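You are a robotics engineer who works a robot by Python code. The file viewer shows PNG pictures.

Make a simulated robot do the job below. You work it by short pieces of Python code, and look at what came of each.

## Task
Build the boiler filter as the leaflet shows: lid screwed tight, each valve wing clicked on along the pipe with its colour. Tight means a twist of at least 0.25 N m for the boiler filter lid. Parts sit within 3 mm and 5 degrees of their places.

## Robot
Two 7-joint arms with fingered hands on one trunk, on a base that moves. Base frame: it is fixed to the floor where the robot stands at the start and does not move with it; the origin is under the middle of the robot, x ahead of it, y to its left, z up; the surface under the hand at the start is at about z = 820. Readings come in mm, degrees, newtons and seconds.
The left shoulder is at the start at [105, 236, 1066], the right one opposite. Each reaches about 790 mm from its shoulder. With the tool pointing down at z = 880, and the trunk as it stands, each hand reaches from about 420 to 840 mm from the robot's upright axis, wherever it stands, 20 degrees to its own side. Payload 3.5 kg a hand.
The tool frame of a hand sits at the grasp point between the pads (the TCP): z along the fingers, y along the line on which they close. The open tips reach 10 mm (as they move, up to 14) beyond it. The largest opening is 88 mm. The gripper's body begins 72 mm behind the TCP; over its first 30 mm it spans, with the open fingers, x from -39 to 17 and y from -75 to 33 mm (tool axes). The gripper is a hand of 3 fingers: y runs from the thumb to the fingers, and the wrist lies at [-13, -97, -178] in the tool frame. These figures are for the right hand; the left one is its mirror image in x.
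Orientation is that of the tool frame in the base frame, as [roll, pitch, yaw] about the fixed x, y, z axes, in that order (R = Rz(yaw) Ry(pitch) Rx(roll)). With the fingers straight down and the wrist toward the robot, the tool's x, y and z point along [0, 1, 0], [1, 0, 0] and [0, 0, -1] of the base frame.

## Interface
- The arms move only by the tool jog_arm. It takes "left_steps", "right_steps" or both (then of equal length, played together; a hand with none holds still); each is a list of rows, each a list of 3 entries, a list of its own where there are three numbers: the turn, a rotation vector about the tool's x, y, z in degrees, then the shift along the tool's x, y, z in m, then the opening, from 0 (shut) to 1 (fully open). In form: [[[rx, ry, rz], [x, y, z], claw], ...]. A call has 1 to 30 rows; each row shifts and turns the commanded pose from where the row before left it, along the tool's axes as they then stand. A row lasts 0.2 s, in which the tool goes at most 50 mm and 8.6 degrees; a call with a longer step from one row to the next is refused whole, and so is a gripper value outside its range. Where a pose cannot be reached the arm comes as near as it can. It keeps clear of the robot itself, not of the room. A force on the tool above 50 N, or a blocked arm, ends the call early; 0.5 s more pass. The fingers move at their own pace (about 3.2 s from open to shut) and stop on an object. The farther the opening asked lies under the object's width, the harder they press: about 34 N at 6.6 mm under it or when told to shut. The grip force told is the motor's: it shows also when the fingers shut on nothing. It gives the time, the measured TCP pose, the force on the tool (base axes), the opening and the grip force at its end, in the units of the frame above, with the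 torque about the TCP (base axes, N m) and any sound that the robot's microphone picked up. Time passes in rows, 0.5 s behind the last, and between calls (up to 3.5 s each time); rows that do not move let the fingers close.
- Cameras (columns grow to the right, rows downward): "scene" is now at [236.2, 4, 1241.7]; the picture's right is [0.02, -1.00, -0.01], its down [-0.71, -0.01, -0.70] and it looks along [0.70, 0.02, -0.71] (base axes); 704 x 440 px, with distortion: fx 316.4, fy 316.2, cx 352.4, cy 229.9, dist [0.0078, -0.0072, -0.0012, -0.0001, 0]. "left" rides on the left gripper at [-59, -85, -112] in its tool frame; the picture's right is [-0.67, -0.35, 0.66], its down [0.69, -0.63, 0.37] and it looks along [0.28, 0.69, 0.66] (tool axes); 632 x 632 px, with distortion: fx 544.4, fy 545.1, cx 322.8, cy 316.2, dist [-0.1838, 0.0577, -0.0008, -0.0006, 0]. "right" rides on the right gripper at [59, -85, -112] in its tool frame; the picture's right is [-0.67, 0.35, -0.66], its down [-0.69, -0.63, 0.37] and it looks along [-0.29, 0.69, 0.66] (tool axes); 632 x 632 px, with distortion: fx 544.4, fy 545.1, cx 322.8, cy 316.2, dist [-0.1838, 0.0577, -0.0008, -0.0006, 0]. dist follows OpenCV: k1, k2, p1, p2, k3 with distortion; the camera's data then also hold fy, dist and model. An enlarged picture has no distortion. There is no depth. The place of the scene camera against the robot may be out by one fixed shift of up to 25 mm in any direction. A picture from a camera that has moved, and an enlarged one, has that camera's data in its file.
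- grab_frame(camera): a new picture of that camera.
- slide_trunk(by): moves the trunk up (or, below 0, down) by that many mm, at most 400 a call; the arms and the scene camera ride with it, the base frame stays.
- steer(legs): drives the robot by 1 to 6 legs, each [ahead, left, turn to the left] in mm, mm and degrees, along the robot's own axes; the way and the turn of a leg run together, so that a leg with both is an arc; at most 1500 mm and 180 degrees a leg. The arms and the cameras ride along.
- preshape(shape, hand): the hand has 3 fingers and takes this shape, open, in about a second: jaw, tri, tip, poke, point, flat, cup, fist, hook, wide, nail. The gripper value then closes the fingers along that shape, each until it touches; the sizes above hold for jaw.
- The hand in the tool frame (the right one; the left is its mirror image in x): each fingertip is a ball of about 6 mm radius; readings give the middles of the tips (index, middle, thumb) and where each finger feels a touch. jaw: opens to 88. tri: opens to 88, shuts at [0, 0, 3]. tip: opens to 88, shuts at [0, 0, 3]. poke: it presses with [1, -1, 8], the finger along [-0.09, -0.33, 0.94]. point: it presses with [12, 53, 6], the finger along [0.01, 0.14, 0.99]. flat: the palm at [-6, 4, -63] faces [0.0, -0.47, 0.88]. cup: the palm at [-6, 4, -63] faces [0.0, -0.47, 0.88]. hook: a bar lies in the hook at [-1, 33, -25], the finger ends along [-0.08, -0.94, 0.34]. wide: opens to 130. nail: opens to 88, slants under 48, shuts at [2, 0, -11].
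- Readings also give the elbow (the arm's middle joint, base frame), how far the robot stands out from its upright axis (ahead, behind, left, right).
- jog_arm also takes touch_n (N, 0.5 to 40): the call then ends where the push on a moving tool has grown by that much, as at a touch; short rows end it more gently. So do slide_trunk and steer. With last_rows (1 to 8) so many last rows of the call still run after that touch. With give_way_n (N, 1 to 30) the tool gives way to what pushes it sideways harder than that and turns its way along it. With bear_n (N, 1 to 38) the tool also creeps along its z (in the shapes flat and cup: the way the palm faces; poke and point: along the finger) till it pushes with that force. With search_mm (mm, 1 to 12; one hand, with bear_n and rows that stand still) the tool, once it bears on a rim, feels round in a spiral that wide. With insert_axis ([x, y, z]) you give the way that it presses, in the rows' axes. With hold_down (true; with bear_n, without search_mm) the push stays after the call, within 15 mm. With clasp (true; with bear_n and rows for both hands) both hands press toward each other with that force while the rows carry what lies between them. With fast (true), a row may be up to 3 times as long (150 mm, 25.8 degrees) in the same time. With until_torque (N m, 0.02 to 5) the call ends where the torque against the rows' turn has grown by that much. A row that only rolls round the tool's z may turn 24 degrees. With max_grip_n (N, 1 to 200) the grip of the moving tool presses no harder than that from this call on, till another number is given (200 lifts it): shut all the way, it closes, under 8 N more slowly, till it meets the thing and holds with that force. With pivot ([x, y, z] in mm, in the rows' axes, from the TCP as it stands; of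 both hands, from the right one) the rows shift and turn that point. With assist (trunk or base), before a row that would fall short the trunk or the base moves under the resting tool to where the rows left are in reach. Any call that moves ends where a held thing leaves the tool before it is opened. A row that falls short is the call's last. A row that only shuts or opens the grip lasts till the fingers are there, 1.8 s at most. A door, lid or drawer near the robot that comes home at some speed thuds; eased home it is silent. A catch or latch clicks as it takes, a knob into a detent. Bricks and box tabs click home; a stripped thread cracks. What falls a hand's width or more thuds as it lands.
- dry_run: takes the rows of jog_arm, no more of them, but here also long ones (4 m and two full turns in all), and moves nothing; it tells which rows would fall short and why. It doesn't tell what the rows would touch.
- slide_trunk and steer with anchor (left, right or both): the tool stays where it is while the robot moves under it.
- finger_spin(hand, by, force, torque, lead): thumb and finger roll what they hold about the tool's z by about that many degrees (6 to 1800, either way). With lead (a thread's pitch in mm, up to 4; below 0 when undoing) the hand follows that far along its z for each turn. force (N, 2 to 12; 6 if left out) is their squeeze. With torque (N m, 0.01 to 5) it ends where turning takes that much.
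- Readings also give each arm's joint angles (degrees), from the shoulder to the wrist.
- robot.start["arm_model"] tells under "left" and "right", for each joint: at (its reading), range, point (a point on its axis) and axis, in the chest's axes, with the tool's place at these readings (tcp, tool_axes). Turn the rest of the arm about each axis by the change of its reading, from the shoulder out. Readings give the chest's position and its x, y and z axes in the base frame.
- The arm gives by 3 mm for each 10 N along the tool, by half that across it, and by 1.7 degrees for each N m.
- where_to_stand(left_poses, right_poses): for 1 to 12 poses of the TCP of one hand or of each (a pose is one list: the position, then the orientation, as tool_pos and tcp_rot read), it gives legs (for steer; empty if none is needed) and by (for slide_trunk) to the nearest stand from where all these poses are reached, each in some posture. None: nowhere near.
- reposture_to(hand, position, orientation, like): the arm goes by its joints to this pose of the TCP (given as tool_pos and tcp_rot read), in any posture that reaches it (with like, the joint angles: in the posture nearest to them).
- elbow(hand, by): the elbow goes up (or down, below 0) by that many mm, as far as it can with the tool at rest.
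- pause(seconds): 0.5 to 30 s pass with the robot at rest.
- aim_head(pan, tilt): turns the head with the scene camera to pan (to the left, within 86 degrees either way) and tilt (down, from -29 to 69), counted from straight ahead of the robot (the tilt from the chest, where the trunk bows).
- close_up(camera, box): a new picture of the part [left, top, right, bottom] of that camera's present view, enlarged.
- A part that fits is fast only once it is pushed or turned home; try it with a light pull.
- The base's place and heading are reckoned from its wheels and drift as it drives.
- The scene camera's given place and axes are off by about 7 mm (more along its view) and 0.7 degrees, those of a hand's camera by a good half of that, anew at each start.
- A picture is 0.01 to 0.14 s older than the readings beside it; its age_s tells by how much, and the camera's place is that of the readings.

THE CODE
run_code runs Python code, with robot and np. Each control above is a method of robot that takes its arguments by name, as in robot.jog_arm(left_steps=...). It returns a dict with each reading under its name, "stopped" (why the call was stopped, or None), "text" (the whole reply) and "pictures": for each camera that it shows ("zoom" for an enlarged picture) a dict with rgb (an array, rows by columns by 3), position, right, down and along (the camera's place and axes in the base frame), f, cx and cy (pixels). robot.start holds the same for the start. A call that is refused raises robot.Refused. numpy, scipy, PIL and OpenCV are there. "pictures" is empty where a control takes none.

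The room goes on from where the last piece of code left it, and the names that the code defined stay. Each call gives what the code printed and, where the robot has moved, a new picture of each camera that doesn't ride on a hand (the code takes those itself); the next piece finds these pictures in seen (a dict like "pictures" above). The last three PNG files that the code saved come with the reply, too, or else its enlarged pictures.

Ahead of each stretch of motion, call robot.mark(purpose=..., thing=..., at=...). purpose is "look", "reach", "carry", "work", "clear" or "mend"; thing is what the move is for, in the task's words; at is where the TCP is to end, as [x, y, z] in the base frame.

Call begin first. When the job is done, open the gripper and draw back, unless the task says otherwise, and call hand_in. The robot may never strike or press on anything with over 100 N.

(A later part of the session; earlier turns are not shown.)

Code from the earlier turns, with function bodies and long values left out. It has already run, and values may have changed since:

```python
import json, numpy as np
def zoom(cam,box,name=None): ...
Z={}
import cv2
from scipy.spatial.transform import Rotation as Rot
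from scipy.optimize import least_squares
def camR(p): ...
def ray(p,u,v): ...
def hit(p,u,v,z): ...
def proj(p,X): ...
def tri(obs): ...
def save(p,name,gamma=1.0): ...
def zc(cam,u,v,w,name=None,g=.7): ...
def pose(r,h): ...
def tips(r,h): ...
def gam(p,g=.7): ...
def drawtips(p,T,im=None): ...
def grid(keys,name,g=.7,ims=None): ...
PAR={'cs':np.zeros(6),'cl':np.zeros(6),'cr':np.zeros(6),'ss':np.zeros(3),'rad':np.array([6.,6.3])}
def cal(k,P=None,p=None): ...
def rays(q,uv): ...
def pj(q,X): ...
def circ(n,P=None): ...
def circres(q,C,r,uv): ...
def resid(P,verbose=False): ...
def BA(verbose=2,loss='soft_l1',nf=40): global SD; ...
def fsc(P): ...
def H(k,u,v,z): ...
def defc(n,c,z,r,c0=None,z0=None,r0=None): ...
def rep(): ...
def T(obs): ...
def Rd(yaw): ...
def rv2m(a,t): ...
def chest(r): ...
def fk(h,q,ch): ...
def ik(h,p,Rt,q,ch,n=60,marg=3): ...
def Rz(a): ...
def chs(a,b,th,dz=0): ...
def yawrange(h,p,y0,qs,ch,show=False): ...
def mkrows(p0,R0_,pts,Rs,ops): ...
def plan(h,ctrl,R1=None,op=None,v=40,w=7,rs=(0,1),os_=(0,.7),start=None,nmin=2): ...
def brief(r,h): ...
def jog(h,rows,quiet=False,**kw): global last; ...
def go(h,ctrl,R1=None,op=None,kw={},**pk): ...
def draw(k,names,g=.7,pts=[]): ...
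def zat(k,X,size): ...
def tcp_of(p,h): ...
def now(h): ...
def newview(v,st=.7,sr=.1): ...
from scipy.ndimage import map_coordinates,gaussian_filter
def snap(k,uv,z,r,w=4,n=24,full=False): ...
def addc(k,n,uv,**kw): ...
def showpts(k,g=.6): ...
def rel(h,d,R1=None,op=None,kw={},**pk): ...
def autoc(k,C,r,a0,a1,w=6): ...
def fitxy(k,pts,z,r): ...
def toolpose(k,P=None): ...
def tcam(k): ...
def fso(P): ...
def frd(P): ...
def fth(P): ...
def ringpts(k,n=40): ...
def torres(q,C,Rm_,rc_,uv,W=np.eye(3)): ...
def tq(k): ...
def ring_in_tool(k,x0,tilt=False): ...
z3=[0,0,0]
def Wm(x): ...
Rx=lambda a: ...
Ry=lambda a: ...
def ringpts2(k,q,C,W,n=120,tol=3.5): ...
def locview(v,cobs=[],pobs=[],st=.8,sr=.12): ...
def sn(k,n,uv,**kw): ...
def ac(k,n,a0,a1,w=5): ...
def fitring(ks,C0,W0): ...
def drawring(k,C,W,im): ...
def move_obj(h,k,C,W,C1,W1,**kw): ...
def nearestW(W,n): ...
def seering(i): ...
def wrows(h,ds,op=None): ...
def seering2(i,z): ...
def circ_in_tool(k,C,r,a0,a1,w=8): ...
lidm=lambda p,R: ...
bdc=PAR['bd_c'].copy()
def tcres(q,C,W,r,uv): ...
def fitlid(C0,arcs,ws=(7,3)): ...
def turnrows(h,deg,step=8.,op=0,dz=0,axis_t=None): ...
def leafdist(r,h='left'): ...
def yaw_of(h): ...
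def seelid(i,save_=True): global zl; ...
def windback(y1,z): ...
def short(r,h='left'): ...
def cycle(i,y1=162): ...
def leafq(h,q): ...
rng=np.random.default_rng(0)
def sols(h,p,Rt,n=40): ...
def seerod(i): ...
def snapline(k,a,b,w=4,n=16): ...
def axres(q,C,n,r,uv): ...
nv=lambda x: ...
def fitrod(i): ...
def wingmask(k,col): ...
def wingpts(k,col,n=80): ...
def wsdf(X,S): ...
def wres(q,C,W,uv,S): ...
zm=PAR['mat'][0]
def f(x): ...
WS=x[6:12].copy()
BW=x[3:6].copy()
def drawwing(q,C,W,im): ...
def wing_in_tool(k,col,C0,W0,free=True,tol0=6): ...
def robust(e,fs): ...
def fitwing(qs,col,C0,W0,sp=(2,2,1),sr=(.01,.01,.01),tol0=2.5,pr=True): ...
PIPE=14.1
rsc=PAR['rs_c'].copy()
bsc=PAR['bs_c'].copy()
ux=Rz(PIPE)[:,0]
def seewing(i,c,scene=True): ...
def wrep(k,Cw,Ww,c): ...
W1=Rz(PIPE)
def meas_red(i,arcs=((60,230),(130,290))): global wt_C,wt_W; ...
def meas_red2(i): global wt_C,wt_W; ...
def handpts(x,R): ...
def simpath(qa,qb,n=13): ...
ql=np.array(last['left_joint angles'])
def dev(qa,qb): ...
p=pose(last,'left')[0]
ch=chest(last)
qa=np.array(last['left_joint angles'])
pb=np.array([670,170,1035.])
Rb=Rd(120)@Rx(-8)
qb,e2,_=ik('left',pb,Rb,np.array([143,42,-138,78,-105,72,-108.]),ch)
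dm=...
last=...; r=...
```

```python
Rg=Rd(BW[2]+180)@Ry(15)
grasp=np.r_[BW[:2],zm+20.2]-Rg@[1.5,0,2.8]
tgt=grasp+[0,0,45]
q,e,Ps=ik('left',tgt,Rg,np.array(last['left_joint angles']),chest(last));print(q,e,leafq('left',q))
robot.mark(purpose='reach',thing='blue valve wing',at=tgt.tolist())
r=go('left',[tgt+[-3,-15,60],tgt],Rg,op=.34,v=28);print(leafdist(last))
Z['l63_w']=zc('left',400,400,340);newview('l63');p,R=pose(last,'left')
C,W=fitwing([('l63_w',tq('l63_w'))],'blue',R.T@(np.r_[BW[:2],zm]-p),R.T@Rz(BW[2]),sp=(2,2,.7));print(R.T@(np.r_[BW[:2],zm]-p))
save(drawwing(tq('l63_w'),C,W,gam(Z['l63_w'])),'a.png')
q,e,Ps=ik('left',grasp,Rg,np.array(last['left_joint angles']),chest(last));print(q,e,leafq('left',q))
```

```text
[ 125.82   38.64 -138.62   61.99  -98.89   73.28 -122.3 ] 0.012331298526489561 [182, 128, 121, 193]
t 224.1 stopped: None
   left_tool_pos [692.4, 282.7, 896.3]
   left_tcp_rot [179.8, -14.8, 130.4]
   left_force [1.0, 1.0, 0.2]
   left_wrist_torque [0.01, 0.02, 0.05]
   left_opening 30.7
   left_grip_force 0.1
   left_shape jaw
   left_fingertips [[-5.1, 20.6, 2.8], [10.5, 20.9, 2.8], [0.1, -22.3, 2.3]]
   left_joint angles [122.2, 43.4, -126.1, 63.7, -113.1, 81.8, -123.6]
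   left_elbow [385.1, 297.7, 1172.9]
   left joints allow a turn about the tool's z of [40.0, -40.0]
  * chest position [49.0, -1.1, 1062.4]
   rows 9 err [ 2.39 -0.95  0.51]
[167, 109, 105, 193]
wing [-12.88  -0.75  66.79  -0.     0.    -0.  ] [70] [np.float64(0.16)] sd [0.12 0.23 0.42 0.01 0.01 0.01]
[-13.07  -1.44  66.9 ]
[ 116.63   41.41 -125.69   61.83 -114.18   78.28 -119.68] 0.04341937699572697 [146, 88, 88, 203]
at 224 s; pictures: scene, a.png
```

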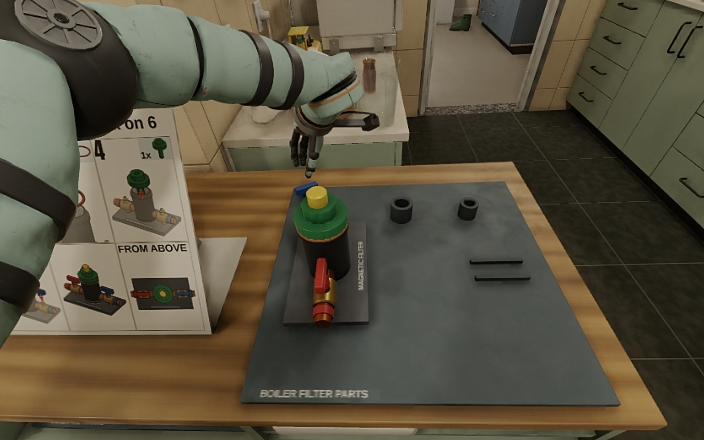

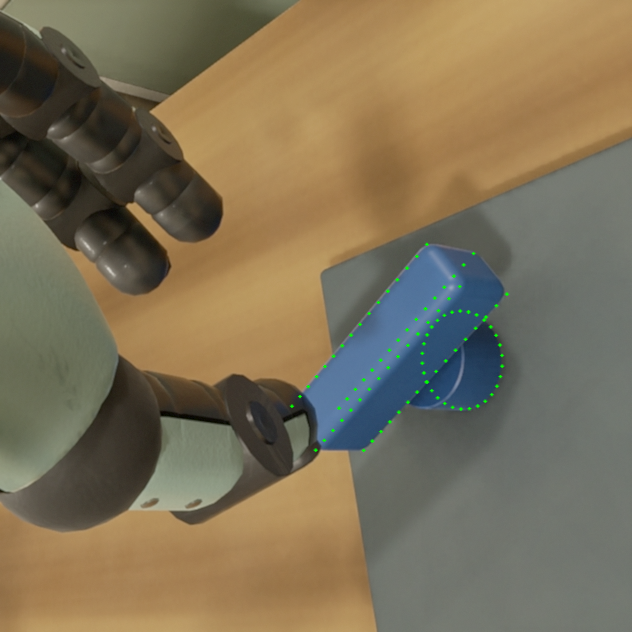

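```python
robot.mark(purpose='reach',thing='blue valve wing',at=grasp.tolist())
r=rel('left',[-1,.4,-45],op=.28,v=14);print(leafdist(last))
Z['l64_w']=zc('left',400,400,340);p,R=pose(last,'left')
C,W=fitwing([('l64_w',tq('l64_w'))],'blue',R.T@(np.r_[BW[:2],zm]-p),R.T@Rz(BW[2]),sp=(2,2,.5));print(R.T@(np.r_[BW[:2],zm]-p),'bar centre in tool',C+W[:,2]*20.2)
save(drawtips(tq('l64_w'),np.array(last['left_fingertips']),drawwing(tq('l64_w'),C,W,gam(Z['l64_w']))),'a.png')
```

```text
t 225.6 stopped: None
   left_tool_pos [689.7, 285.7, 850.5]
   left_tcp_rot [179.8, -14.7, 130.4]
   left_force [0.1, 0.3, -0.1]
   left_wrist_torque [0.0, 0.06, 0.01]
   left_opening 24.3
   left_grip_force 0.0
   left_shape jaw
   left_fingertips [[-4.9, 18.1, 2.6], [8.8, 18.1, 4.4], [0.3, -19.3, 2.7]]
   left_joint angles [117.6, 42.2, -126.0, 64.0, -115.0, 78.2, -118.3]
   left_elbow [393.1, 299.6, 1149.4]
   left joints allow a turn about the tool's z of [50.0, -40.0]
  * chest position [49.1, -1.0, 1062.3]
   rows 6 err [-1.7  2.6 -0.8]
[149, 90, 89, 200]
wing [-4.07 -0.55 21.53  0.   -0.    0.  ] [70] [np.float64(0.19)] sd [0.12 0.27 0.35 0.01 0.01 0.01]
[-5.24 -1.17 21.6 ] bar centre in tool [ 1.05 -0.48  1.99]
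at 226 s; pictures: scene, a.png
```

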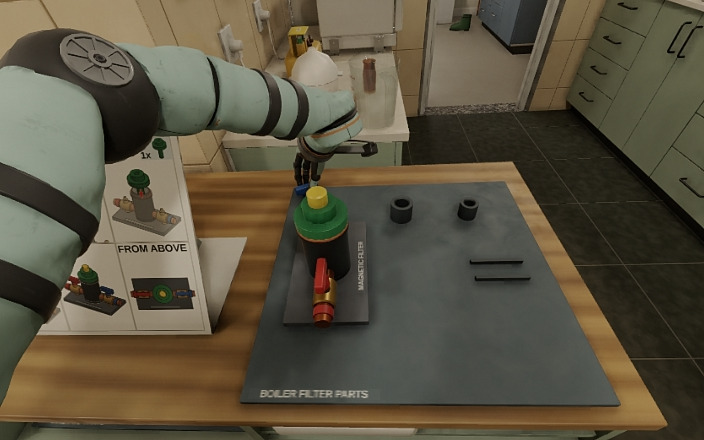

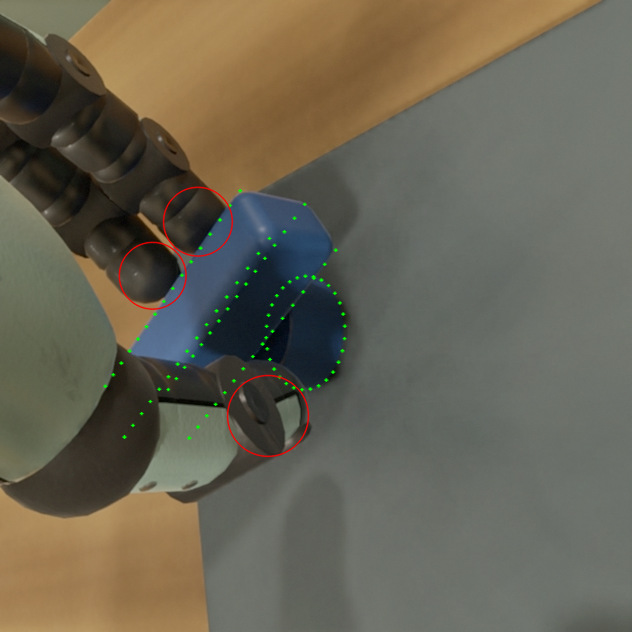

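```python
robot.mark(purpose='reach',thing='blue valve wing',at=[689.7,285.7,851])
r=jog('left',[[z3,[0,0,-.0004],.22],[z3,z3,0],[z3,z3,0]],max_grip_n=20)
Z['l65_w']=zc('left',400,400,340);p,R=pose(last,'left');newview('l65')
def fitheld(k,C0,W0,tol0=2.5):
    """held wing from the hand camera alone; the bar's middle must lie between the pads"""
    q=tq(k);uv=wingpts(k,'blue',300);x=np.r_[C0,0,0,0];x0=x.copy();Wf=lambda x:W0@Rot.from_rotvec(np.radians(x[3:])).as_matrix()
    T_=np.array(last['left_fingertips']);mid=((T_[0]*.63+T_[1]*.37)+T_[2])/2
    for tol,fs in((tol0,1.),(1.2,.5),(.45,.25)):
        u=uv[np.abs(wres(q,x[:3],Wf(x),uv,WS))<tol];u=u[np.linspace(0,len(u)-1,min(110,len(u))).astype(int)]
        s=least_squares(lambda x:np.r_[robust(wres(q,x[:3],Wf(x),u,WS),fs)*(.5 if tol>2 else .8),(x-x0)/[2,2,1.2,4,4,6],((mid-x[:3])@Wf(x)[:,1])/.35],x);x=s.x
    print('held',x,len(u),wres(q,x[:3],Wf(x),u,WS).std().round(2),'sd',np.sqrt(np.diag(np.linalg.inv(s.jac.T@s.jac))),'mid',((mid-x[:3])@Wf(x)).round(2))
    return x[:3],Wf(x)
C2,W2=fitheld('l65_w',C,W);print(p+R@C2,Rot.from_matrix(R@W2).as_euler('xyz',degrees=True))
zat('s65_w',np.r_[BW[:2],850],110);newview('s65',.4,.08)
grid(None,'a.png',ims=[drawtips(tq('l65_w'),np.array(last['left_fingertips']),drawwing(tq('l65_w'),C2,W2,gam(Z['l65_w']))),drawwing(cal('s65_w'),p+R@C2,R@W2,gam(Z['s65_w']))])
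```

```text
t 227.3 stopped: None
   left_tool_pos [689.1, 284.8, 850.7]
   left_tcp_rot [179.8, -14.7, 130.4]
   left_force [0.5, 0.1, 0.8]
   left_mean force [-0.12, 0.28, 0.05]
   left_wrist_torque [0.0, -0.03, 0.0]
   left_opening 11.5
   left_grip_force 19.4
   left_shape jaw
   left_fingertips [[-3.3, 10.2, 1.1], [10.2, 10.6, 3.0], [-1.0, -7.6, 0.5]]
   left_touch [[-2.3, 7.8, 1.3], [9.1, 7.1, 3.8], [-0.5, -4.4, 1.1]]
   left_joint angles [117.7, 42.4, -126.0, 64.3, -115.0, 78.2, -118.1]
   left_elbow [394.8, 300.1, 1151.0]
   left joints allow a turn about the tool's z of [50.0, -40.0]
  * chest position [49.1, -1.0, 1062.3]
held [-4.35  0.19 20.35 -2.94 -0.77  3.34] 110 0.15 sd [0.16 0.2  0.32 0.69 0.36 0.65] mid [ 0.63  0.07 19.79]
[688.68 285.7  829.92] [ -2.96  -0.68 -46.16]
at 227 s; pictures: scene, a.png
```

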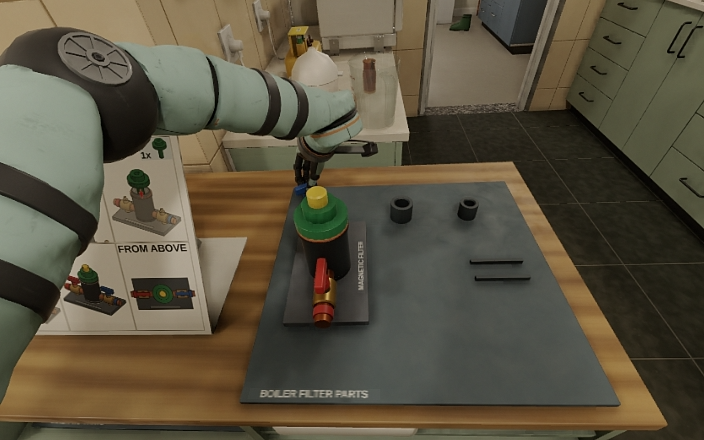

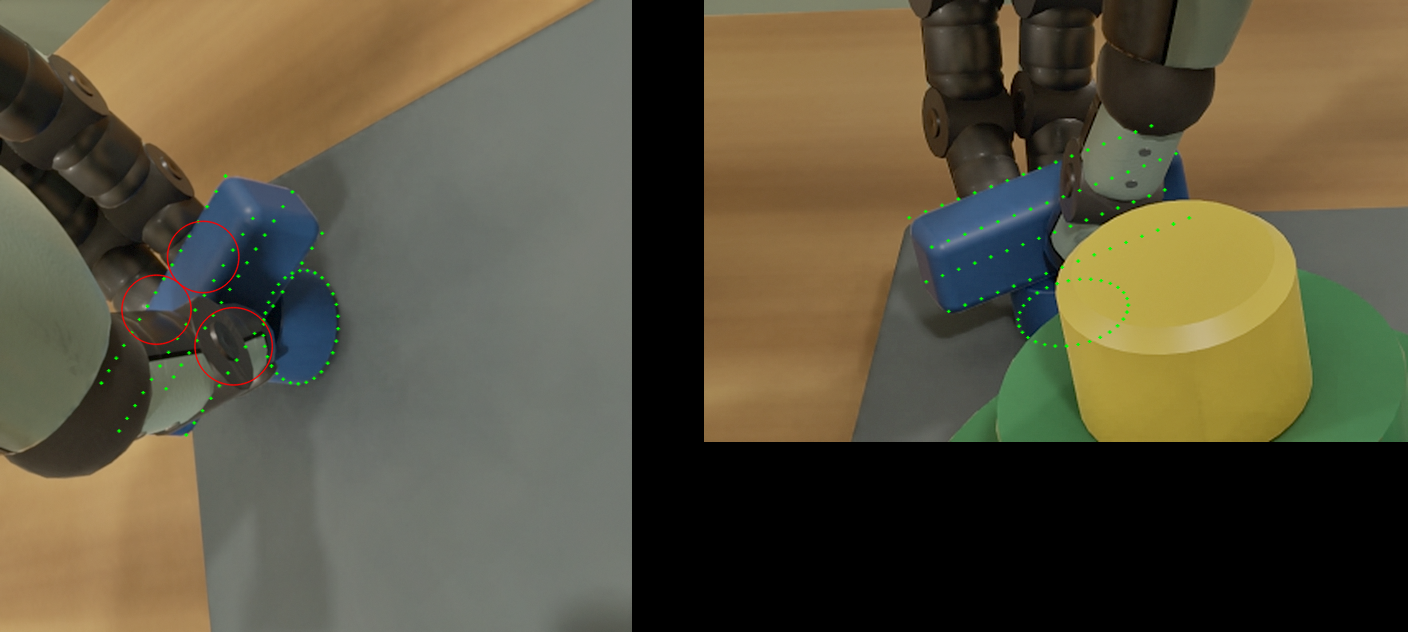

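```python
wt_C,wt_W=C2,W2
Rt=Rz(PIPE)@wt_W.T;tgt=np.r_[bsc,911]+2*ux-Rt@wt_C;print(tgt,Rot.from_matrix(Rt).as_euler('xyz',degrees=True))
q,e,Ps=ik('left',tgt,Rt,np.array(last['left_joint angles']),chest(last));print(q,e,leafq('left',q))
p=pose(last,'left')[0]
robot.mark(purpose='carry',thing='blue valve wing',at=tgt.tolist())
r=go('left',[p+[0,0,70],tgt+35*ux+[0,15,22],tgt],Rt,v=22,rs=(.1,.9));print(leafdist(last))
def seeblue(i):
    k='l%d_w'%i;ks='s%d_w'%i;newview('l%d'%i,1.,.12);newview('s%d'%i,.4,.08)
    zat(k,np.r_[bsc,905],85);zat(ks,np.r_[bsc,925],130);return k,ks
k,ks=seeblue(66)
wt_C,wt_W=fitheld(k,wt_C,wt_W,4);wt_C,wt_W=fitheld(k,wt_C,wt_W);p,R=toolpose(k)
grid(None,'a.png',ims=[drawwing(cal(kk),p+R@wt_C,R@wt_W,draw(kk,['bs_top','bs_boss'])) for kk in(k,ks)])
Z['l66_all']=zc('left',316,316,630,'b.png')
```

```text
[586.76 198.83 931.73] [ 176.77  -15.54 -168.54]
[ 128.18   27.96 -134.96   53.94 -101.48  131.41 -103.32] 0.0019408124906900494 [211, 190, 190, 192]
t 230.6 stopped: None
   left_tool_pos [586.2, 195.9, 932.4]
   left_tcp_rot [176.7, -15.5, -168.4]
   left_force [-0.4, 0.0, 1.0]
   left_wrist_torque [0.01, 0.01, 0.0]
   left_opening 10.6
   left_grip_force 20.1
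   left_shape jaw
   left_fingertips [[-5.3, 9.2, 1.8], [8.9, 11.4, 2.9], [-0.1, -8.4, 1.2]]
   left_touch [[-5.5, 7.8, 1.4], [9.4, 7.1, 2.8], [0.2, -4.7, 1.8]]
   left_joint angles [127.1, 30.1, -128.8, 55.1, -109.4, 136.3, -104.0]
   left_elbow [390.3, 224.3, 1183.5]
   left joints allow a turn about the tool's z of [120.0, -20.0]
  * chest position [49.4, -1.2, 1061.4]
   rows 13 err [-0.56 -2.93  0.67]
[203, 184, 184, 192]
held [-4.44 -0.08 20.4   0.63  0.12 -3.61] 110 0.17 sd [0.16 0.22 0.36 0.73 0.32 0.71] mid [ 0.76  0.06 19.21]
held [-4.46 -0.11 20.38 -0.12 -0.06 -0.18] 110 0.17 sd [0.16 0.22 0.35 0.73 0.32 0.71] mid [ 0.75  0.05 19.19]
at 231 s; pictures: scene, a.png, b.png
```

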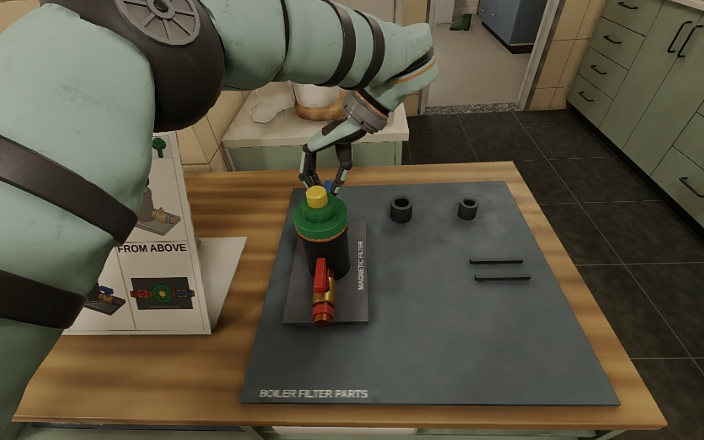

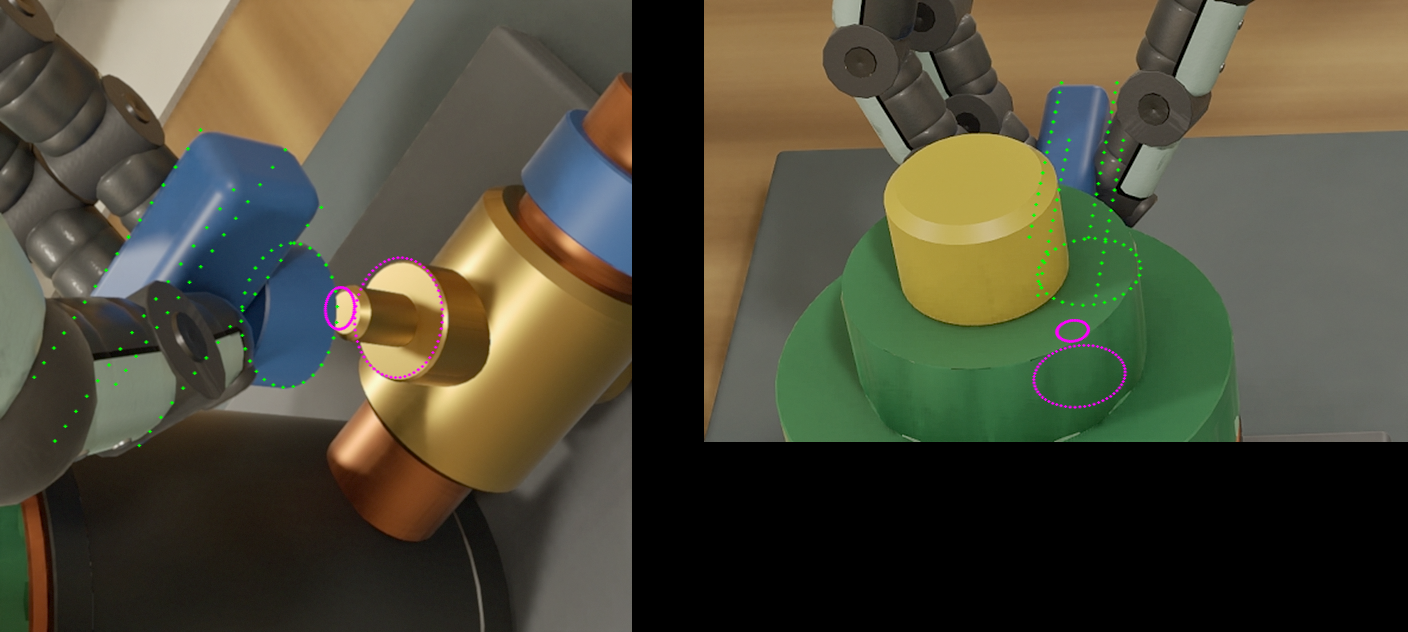

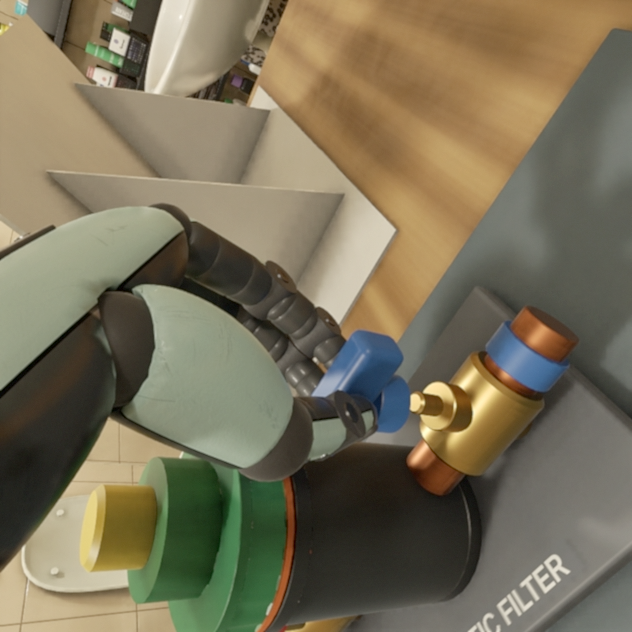

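```python
zat('l66_lid',np.r_[bdc,965],90);zat('l66_lf',PAR['p_leafb'],60);zat('l66_mc',PAR['p_matFL'],60)
for w in(8,3):
    locview('l66',[ac(k,'bs_boss',235,430,w),ac('l66_lid','L_top',255,415,w)],[(k,'plFL',501,27),('l66_all','leafb',397,230)],st=1.)
    locview('s66',[ac(ks,'L_top',120,320,w)],[],.4,.08)
p,R=toolpose(k);print(p)
wrep(k,p+R@wt_C,R@wt_W,bsc)
Cw,Ww=fitwing([(kk,cal(kk)) for kk in(k,ks)],'blue',p+R@wt_C,R@wt_W,sp=(2,2,2),sr=(4,4,4),tol0=2.1);wrep(k,Cw,Ww,bsc)
grid(None,'a.png',ims=[drawwing(cal(kk),Cw,Ww,draw(kk,['bs_top','bs_boss','L_top'])) for kk in(k,ks,'l66_lid')]+[draw('l66_lf',[],pts=[PAR['p_leafb']])])
```

```text
view l66 [-1.16  1.18 -0.92  0.18 -0.06  0.01] rms 0.52 [('bs_boss', 15, np.float64(-0.36)), ('L_top', 23, np.float64(-0.17))]
view s66 [-0.02 -0.09 -0.29 -0.03  0.08 -0.02] rms 0.48 [('L_top', 18, np.float64(0.32))]
view l66 [-1.16  1.18 -0.93  0.17 -0.05  0.  ] rms 0.34 [('bs_boss', 18, np.float64(-0.22)), ('L_top', 22, np.float64(-0.19))]
view s66 [-0.03 -0.09 -0.28 -0.03  0.08 -0.01] rms 0.47 [('L_top', 18, np.float64(0.3))]
[585.88 195.84 931.58]
off [ 1.24 -2.66] z 910.780185902262 rpy [ 0.82 -0.04 10.65] in tool [-4.46 -0.11 20.38] [ -2.53 -15.49 179.7 ]
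wing [583.89 197.2  910.36   2.46   0.84   3.13] [70, 70] [np.float64(0.19), np.float64(0.22)] sd [0.1  0.12 0.09 0.51 0.35 0.52]
off [ 0.56 -2.2 ] z 910.3558511009483 rpy [ 3.3   0.68 13.81] in tool [-4.03  0.44 20.97] [  -0.9   -14.56 -177.08]
at 231 s; pictures: a.png
```

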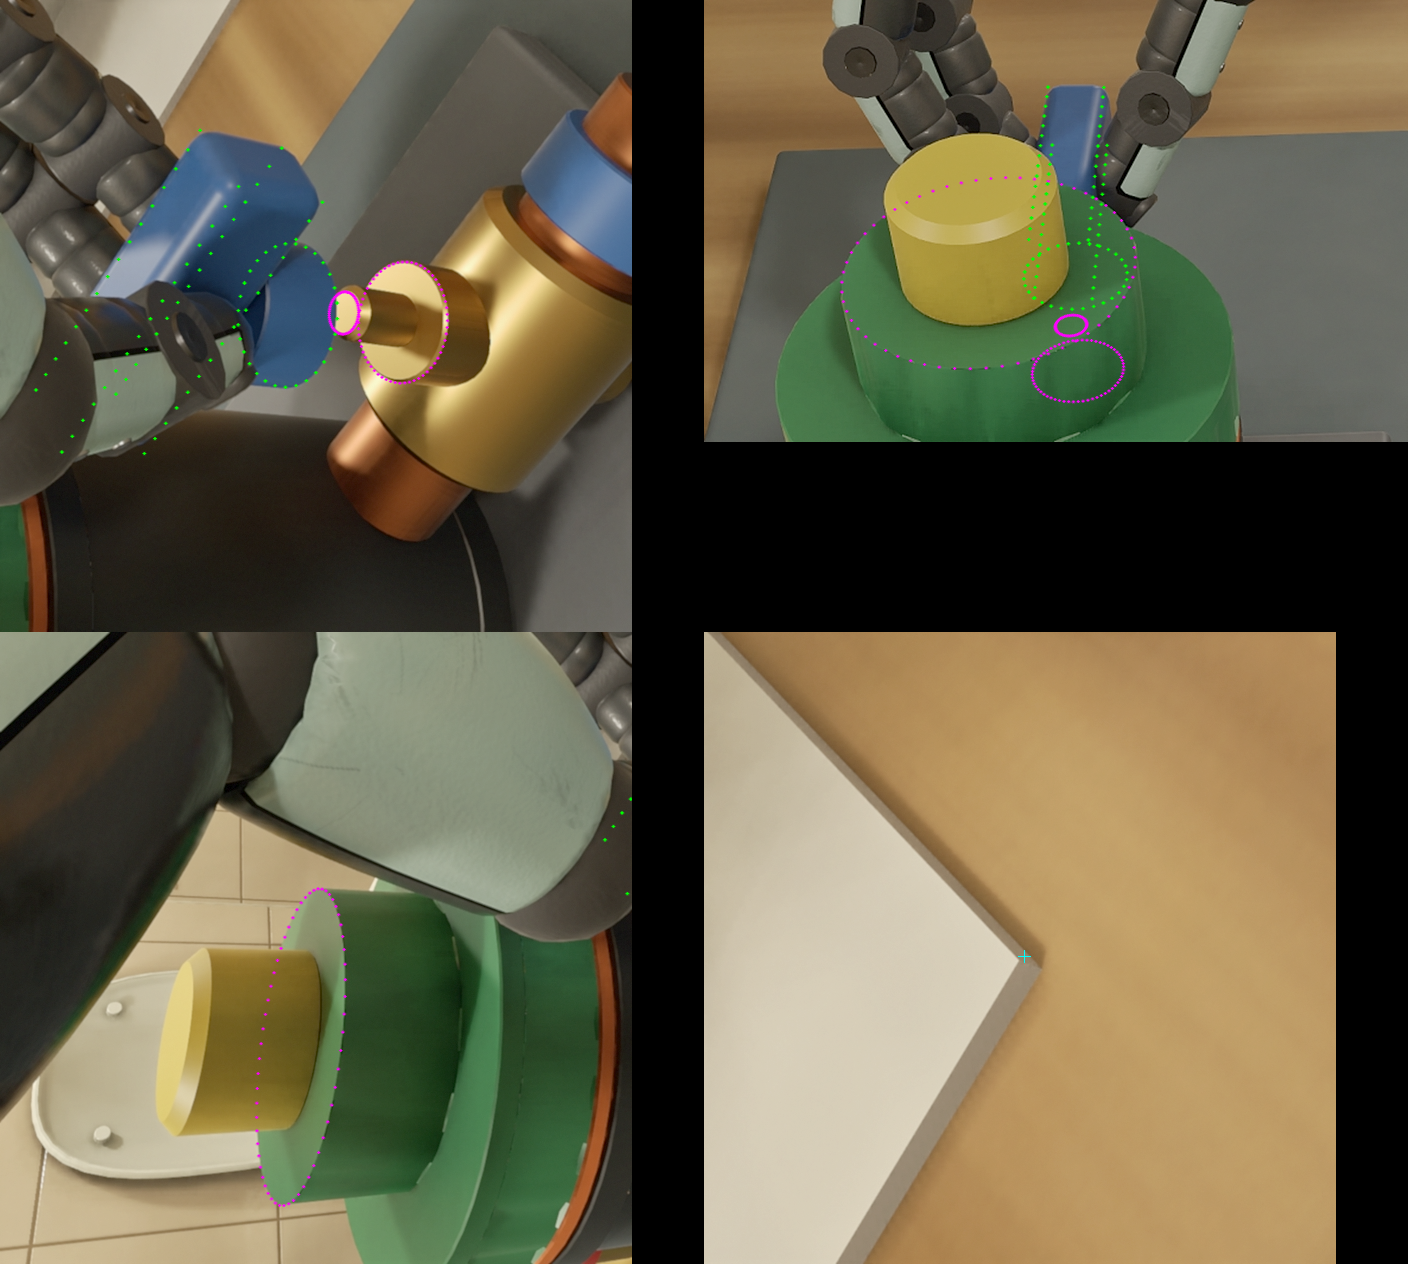

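```python
def silh(q,C,W,shape,step=2):
    u=pj(q,C+np.array([[x,y,z] for x in(-25,25) for y in(-11,11) for z in(-1,29)])@W.T)
    # outline from surface points
    t=np.radians(np.arange(0,360,3));S=WS
    hub=np.vstack([np.c_[S[5]*np.cos(t),S[5]*np.sin(t),0*t+z] for z in(0.15,S[3])])
    sph=rng.normal(size=(1500,3));sph/=np.linalg.norm(sph,axis=1)[:,None]
    bar=np.vstack([sph*S[4]+[sx*(S[0]-S[4]),sy*(S[1]-S[4]),z] for sx in(-1,1) for sy in(-1,1) for z in(S[3]+S[4],S[2]-S[4])])
    m=np.zeros((shape[0]*4,shape[1]*4),np.uint8)
    for P in(hub,bar): cv2.fillConvexPoly(m,cv2.convexHull(np.round((pj(q,C+P@W.T)+.375)*4).astype(np.int32)),1)
    c=max(cv2.findContours(m,cv2.RETR_EXTERNAL,cv2.CHAIN_APPROX_NONE)[0],key=len)[:,0]/4-.375
    tg=np.roll(c,-10,0)-np.roll(c,10,0);tg/=np.linalg.norm(tg,axis=1)[:,None];return c,np.c_[-tg[:,1],tg[:,0]]
def edgepts(k,C,W,w,n=150):
    q=cal(k);c,nr=silh(q,C,W,Z[k]['rgb'].shape);ii=np.linspace(0,len(c)-1,n).astype(int)
    im=gaussian_filter((Z[k]['rgb']/255.)**.6,(.8,.8,0));ss=np.arange(-w-.75,w+.76,.25);out=[];m=wingmask(k,WCOL).astype(float)
    for u,nn in zip(c[ii],nr[ii]):
        a=map_coordinates(m,(u+np.array([[-1],[1]])*nn*(w+3)).T[::-1],order=0)
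        if a.sum()!=1: continue
        tg=np.array([nn[1],-nn[0]]);pr=0
        for d in(-2,-1,0,1,2): pr=pr+np.array([map_coordinates(im[...,c_],(u+ss[:,None]*nn+d*tg).T[::-1],order=1,mode='nearest') for c_ in range(3)])
        g=np.linalg.norm(pr[:,6:]-pr[:,:-6],axis=0);j=g.argmax()
        if 0<j<len(g)-1: out.append(u+ss[j+3]*nn)
    return np.array(out)
def refine(ks_,C0,W0,ws=(6,4,3),slack=.25,sp=(2,2,2),sr=(4,4,4)):
    x=np.r_[C0,0,0,0,0,0];x0=x.copy();Wf=lambda x:W0@Rot.from_rotvec(np.radians(x[3:6])).as_matrix();sg=np.r_[sp,sr,slack,slack];Q=[cal(k) for k in ks_]
    def F(x,us): return [wres(q,x[:3]+(q['R'][:,:2]@x[6:] if i else 0),Wf(x),u,WS) for i,(q,u) in enumerate(zip(Q,us))]
    for w in ws:
        us=[edgepts(k,x[:3],Wf(x),w) for k in ks_]
        s=least_squares(lambda x:np.r_[robust(np.concatenate(F(x,us)),.15),(x-x0)/sg],x);x=s.x
    print('refined',x,[len(u) for u in us],[np.median(np.abs(e)).round(3) for e in F(x,us)],'sd',np.sqrt(np.diag(np.linalg.inv(s.jac.T@s.jac))))
    ims=[]
    for k,u in zip(ks_,us):
        im=gam(Z[k]);c,_=silh(cal(k),x[:3],Wf(x),im.shape)
        for a in c[::24]: cv2.circle(im,(int(a[0]*16),int(a[1]*16)),12,(255,255,0),-1,cv2.LINE_AA,4)
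        for a in u: cv2.circle(im,(int(a[0]*16),int(a[1]*16)),16,(255,0,0),-1,cv2.LINE_AA,4)
        ims.append(im)
    grid(None,'a.png',ims=ims);return x[:3],Wf(x)
WCOL='blue'
zat('l66_z',Cw+Ww@[3,0,15],52);zat('s66_z',Cw+Ww@[15,0,24],70)
Cw2,Ww2=refine(['l66_z','s66_z'],Cw,Ww);wrep(k,Cw2,Ww2,bsc)
```

```text
refined [584.71 196.51 910.8   -3.39  -0.54  -3.1    0.08   0.37] [73, 26] [np.float64(0.052), np.float64(0.041)] sd [0.12 0.1  0.15 0.45 0.2  0.38 0.17 0.18]
off [ 1.38 -2.89] z 910.7999641029033 rpy [-0.12  0.23 10.7 ] in tool [-4.55 -0.36 20.32] [ -3.48 -15.22 179.74]
at 231 s; pictures: a.png
```

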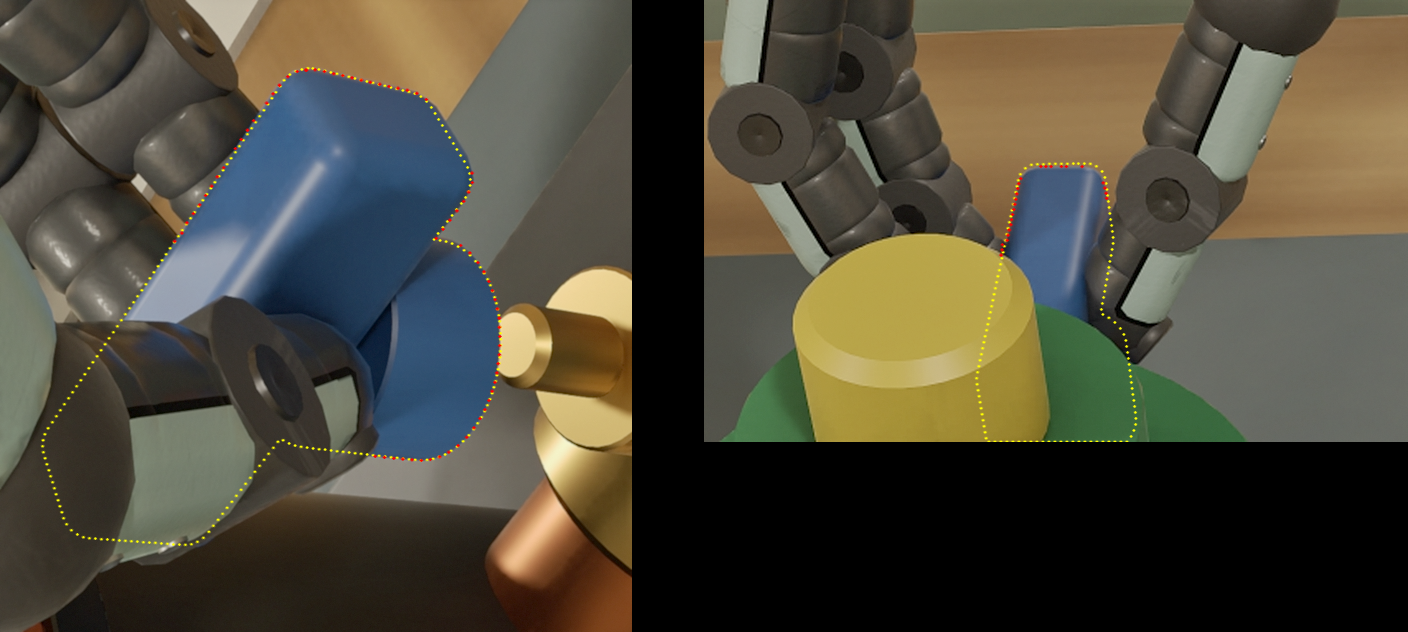

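```python
Cw,Ww=Cw2,Ww2;p,R=toolpose(k);wt_C,wt_W=R.T@(Cw-p),R.T@Ww
C1=np.r_[bsc,901]+[-.3,-1.7,0]
robot.mark(purpose='carry',thing='blue valve wing',at=(np.r_[bsc,901]-W1@wt_W.T@wt_C).tolist())
r=move_obj('left',k,Cw,Ww,C1,W1,v=4,w=2)
def meas_blue(i,arc=(265,400)):
    global wt_C,wt_W
    k,ks=seeblue(i);kl='l%d_lid'%i;zat(kl,np.r_[bdc,965],90)
    p,R=toolpose(k);PAR['v_l%d'%i][:3]=(pose(last,'left')[0]-p)*.6+[-.3,.2,-.6]
    for w in(9,3):
        locview('l%d'%i,[ac(k,'bs_boss',*arc,w),ac(kl,'L_top',255,415,w)],st=1.)
        locview('s%d'%i,[ac(ks,'L_top',120,320,w)],[],.4,.08)
    p,R=toolpose(k);Cw,Ww=p+R@wt_C,R@wt_W
    zat('l%d_z'%i,Cw+Ww@[3,0,12],58);zat('s%d_z'%i,Cw+Ww@[15,0,24],70)
    Cw,Ww=refine(['l%d_z'%i,'s%d_z'%i],Cw,Ww,ws=(9,6,4,3));wrep(k,Cw,Ww,bsc);wt_C,wt_W=R.T@(Cw-p),R.T@Ww
    grid(None,'b.png',ims=[draw(kk,['bs_top','bs_boss','L_top'],pts=[PAR['p_plFL']]) for kk in(k,kl)])
    return k,Cw,Ww
k,Cw,Ww=meas_blue(67)
```

```text
t 231.7 stopped: None
   left_tool_pos [584.4, 198.7, 922.9]
   left_tcp_rot [176.5, -15.8, -165.2]
   left_force [-0.2, 0.3, -0.2]
   left_wrist_torque [-0.03, 0.0, -0.03]
   left_opening 11.0
   left_grip_force 20.5
   left_shape jaw
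   left_fingertips [[-5.3, 9.2, 1.8], [8.9, 11.4, 2.9], [-0.1, -8.4, 1.2]]
   left_touch [[-5.1, 7.1, 1.9], [8.8, 6.5, 1.6], [-0.1, -4.9, 1.9]]
   left_joint angles [125.7, 29.8, -128.9, 54.0, -108.8, 137.2, -102.4]
   left_elbow [392.7, 226.5, 1176.5]
   left joints allow a turn about the tool's z of [120.0, -20.0]
  * chest position [49.5, -1.2, 1061.4]
   rows 4 err [0.23 1.65 1.12]
view l67 [-0.65 -0.5  -1.35  0.12 -0.08  0.19] rms 0.47 [('bs_boss', 20, np.float64(-0.1)), ('L_top', 23, np.float64(-0.19))]
view s67 [-0.03 -0.08 -0.28 -0.03  0.08 -0.01] rms 0.47 [('L_top', 20, np.float64(0.3))]
view l67 [-0.78 -0.51 -1.38  0.1  -0.07  0.18] rms 0.47 [('bs_boss', 20, np.float64(-0.16)), ('L_top', 23, np.float64(-0.2))]
view s67 [-0.05 -0.09 -0.27 -0.03  0.08 -0.01] rms 0.42 [('L_top', 20, np.float64(0.23))]
refined [582.52 198.42 901.52   0.05   0.66  -0.26   0.06   0.26] [76, 24] [np.float64(0.05), np.float64(0.043)] sd [0.12 0.09 0.15 0.49 0.19 0.42 0.16 0.18]
off [-0.81 -0.99] z 901.5159028942473 rpy [-0.01  1.1  13.72] in tool [-4.43 -0.3  20.4 ] [ -3.34 -14.57 179.43]
at 232 s; pictures: scene, a.png, b.png
```

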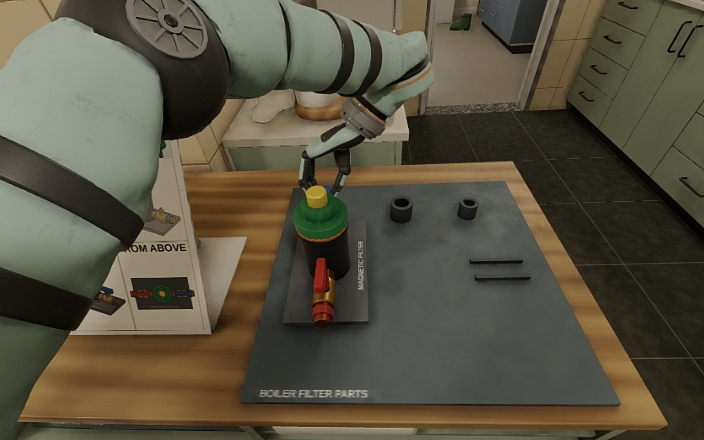

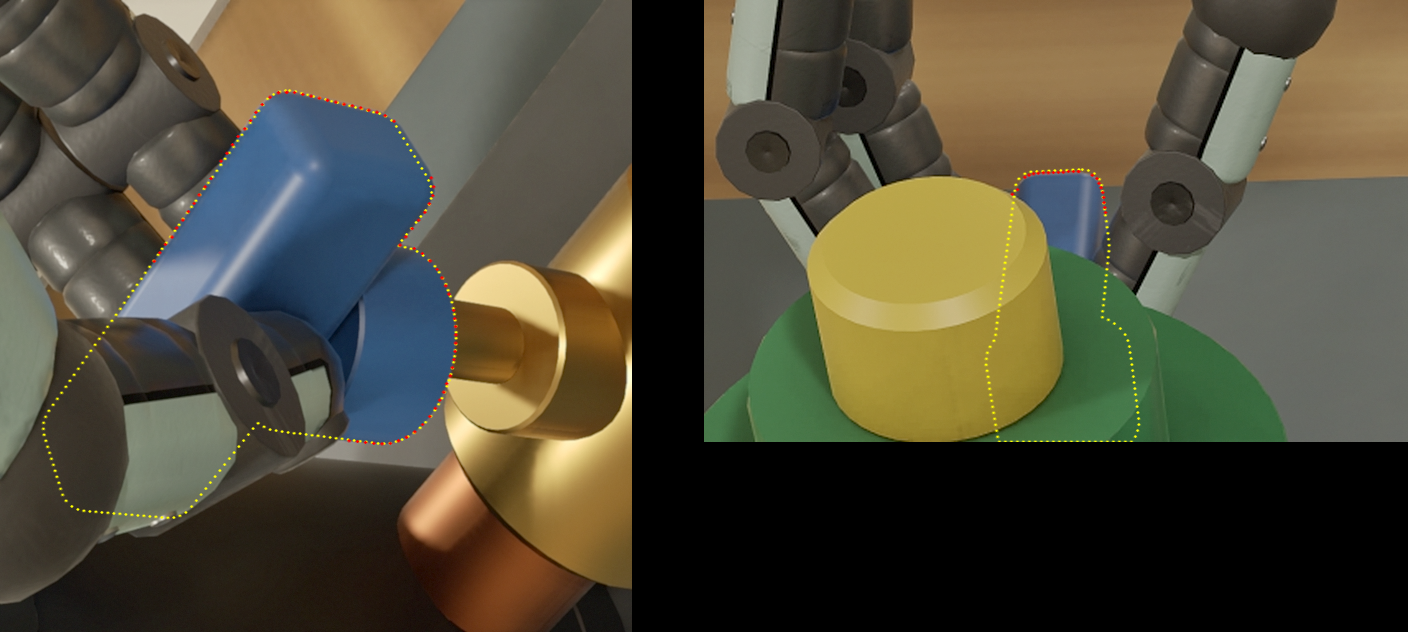

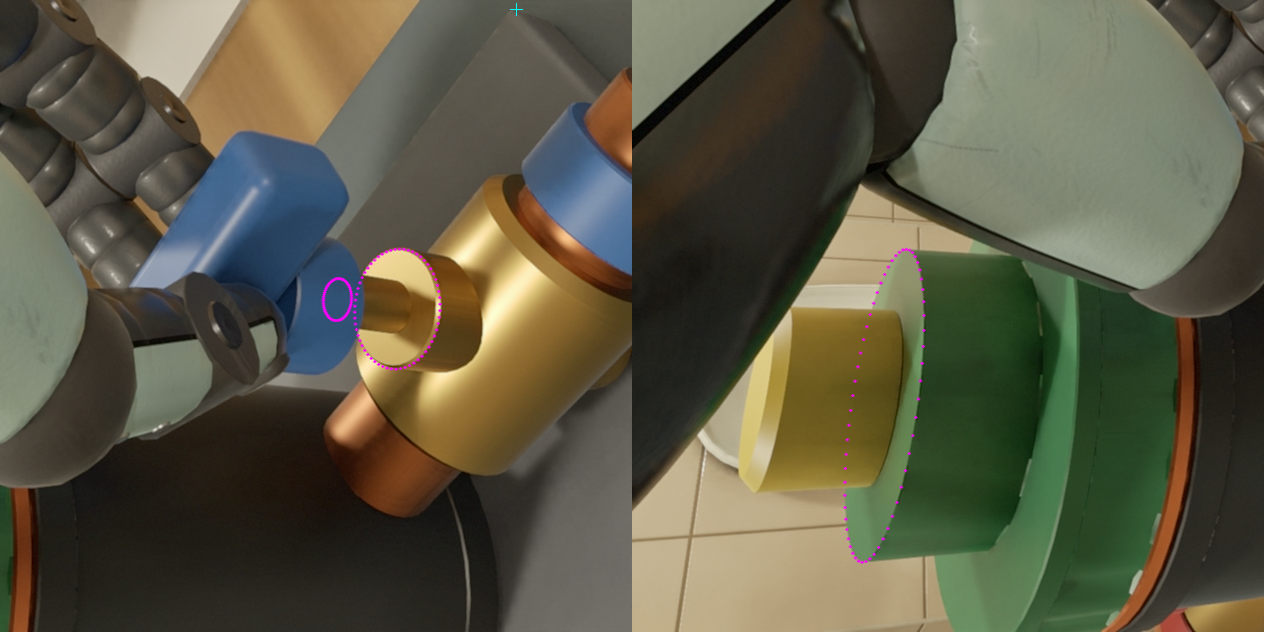

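```python
robot.mark(purpose='carry',thing='blue valve wing',at=[585.2,199.7,909])
rows=wrows('left',[[.5,.6,-1],[.3,.4,-1.2],[0,0,-1.2]]+[[0,0,-1.5]]*7)
r=jog('left',rows,touch_n=6)
def meas_blue2(i):
    global wt_C,wt_W
    k,ks=seeblue(i);kl='l%d_lid'%i;zat(kl,np.r_[bdc,965],90)
    p,R=toolpose(k);PAR['v_l%d'%i][:3]=(pose(last,'left')[0]-p)*.6+[-.3,.2,-.6]
    for w in(9,3): locview('l%d'%i,[ac(kl,'L_top',265,405,w)],st=1.)
    p,R=toolpose(k);Cw,Ww=p+R@wt_C,R@wt_W
    zat('l%d_z'%i,Cw+Ww@[3,0,10],58)
    Cw,Ww=refine(['l%d_z'%i],Cw,Ww,ws=(9,6,4,3),sp=(.7,.7,1));wrep(k,Cw,Ww,bsc);wt_C,wt_W=R.T@(Cw-p),R.T@Ww
    return k,Cw,Ww
k,Cw,Ww=meas_blue2(68)
```

```text
t 234.0 stopped: None
   left_tool_pos [586.7, 199.8, 910.3]
   left_tcp_rot [176.6, -15.6, -165.3]
   left_force [-0.3, -0.9, 0.7]
   left_wrist_torque [0.0, -0.03, -0.01]
   left_opening 11.1
   left_grip_force 19.9
   left_shape jaw
   left_fingertips [[-5.3, 9.2, 1.8], [9.2, 11.1, 1.7], [-0.1, -8.4, 1.2]]
   left_touch [[-5.2, 6.0, 1.5], [9.1, 6.6, 2.3], [0.6, -4.4, 1.6]]
   left_joint angles [124.0, 29.6, -128.3, 53.5, -108.8, 135.8, -101.0]
   left_elbow [395.8, 226.4, 1166.3]
   left joints allow a turn about the tool's z of [120.0, -20.0]
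  * chest position [49.2, -1.4, 1061.4]
view l68 [ 0.25  0.45 -1.65 -0.01 -0.03 -0.02] rms 0.09 [('L_top', 22, np.float64(-0.01))]
view l68 [ 0.21  0.51 -1.67 -0.01 -0.03 -0.02] rms 0.11 [('L_top', 23, np.float64(-0.01))]
refined [586.5  198.16 889.48   0.48   0.43   0.42   0.     0.  ] [75] [np.float64(0.053)] sd [0.28 0.16 0.37 0.8  0.21 0.49 0.25 0.25]
off [ 3.17 -1.24] z 889.4820612885449 rpy [ 0.45  1.57 13.85] in tool [-4.49 -0.97 19.68] [ -2.96 -14.12 179.83]
at 234 s; pictures: scene, a.png
```

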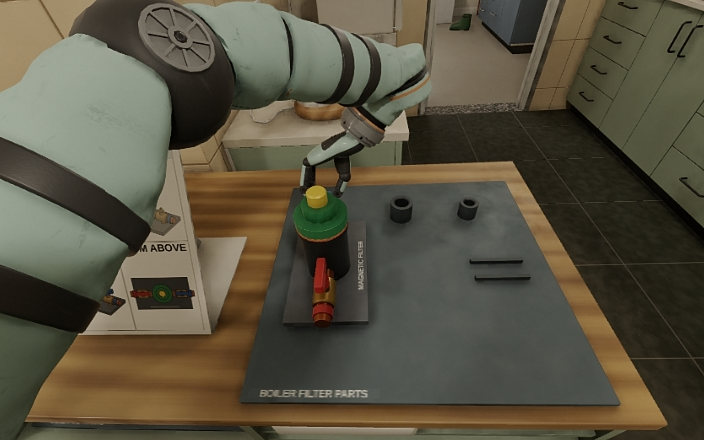

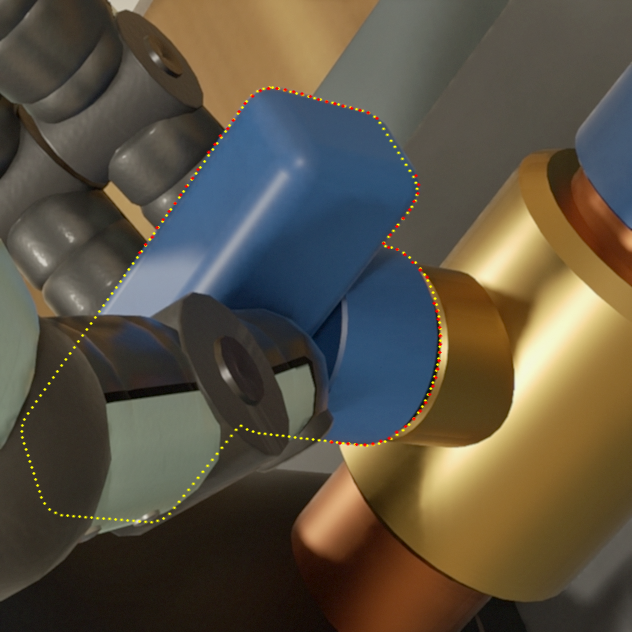

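```python
robot.mark(purpose='work',thing='blue valve wing',at=[586,199.7,907])
r=jog('left',wrows('left',[[-.1,0,-1]]*8),touch_n=16)
k,Cw,Ww=meas_blue2(69)
```

```text
t 236.0 stopped: None
   left_tool_pos [586.1, 199.5, 907.7]
   left_tcp_rot [176.7, -15.2, -164.9]
   left_force [-0.7, -0.5, 14.1]
   left_wrist_torque [0.0, -0.03, 0.0]
   left_opening 11.6
   left_grip_force 20.4
   left_shape jaw
   left_fingertips [[-5.3, 9.2, 1.8], [9.6, 9.5, 2.4], [-0.1, -9.7, 0.7]]
   left_touch [[-5.1, 7.2, 1.5], [9.4, 7.2, 1.9], [0.1, -4.3, 2.6]]
   left_joint angles [123.5, 29.7, -127.9, 53.6, -108.7, 135.2, -99.9]
   left_elbow [399.4, 228.4, 1165.9]
   left joints allow a turn about the tool's z of [120.0, -20.0]
  * chest position [48.0, -2.1, 1061.4]
  * heard snap
view l69 [-0.09 -0.29 -0.75  0.02 -0.04  0.01] rms 0.19 [('L_top', 19, np.float64(0.02))]
view l69 [-0.34 -0.3  -0.82  0.04 -0.03  0.02] rms 0.36 [('L_top', 22, np.float64(0.1))]
refined [586.35 198.19 887.94  -0.6   -0.9   -0.66   0.     0.  ] [75] [np.float64(0.035)] sd [0.26 0.15 0.35 0.79 0.2  0.52 0.25 0.25]
off [ 3.02 -1.21] z 887.9377000990377 rpy [-0.3   0.2  13.68] in tool [-4.39 -1.18 18.19] [ -3.41 -15.06 179.21]
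at 236 s; pictures: scene, a.png
```

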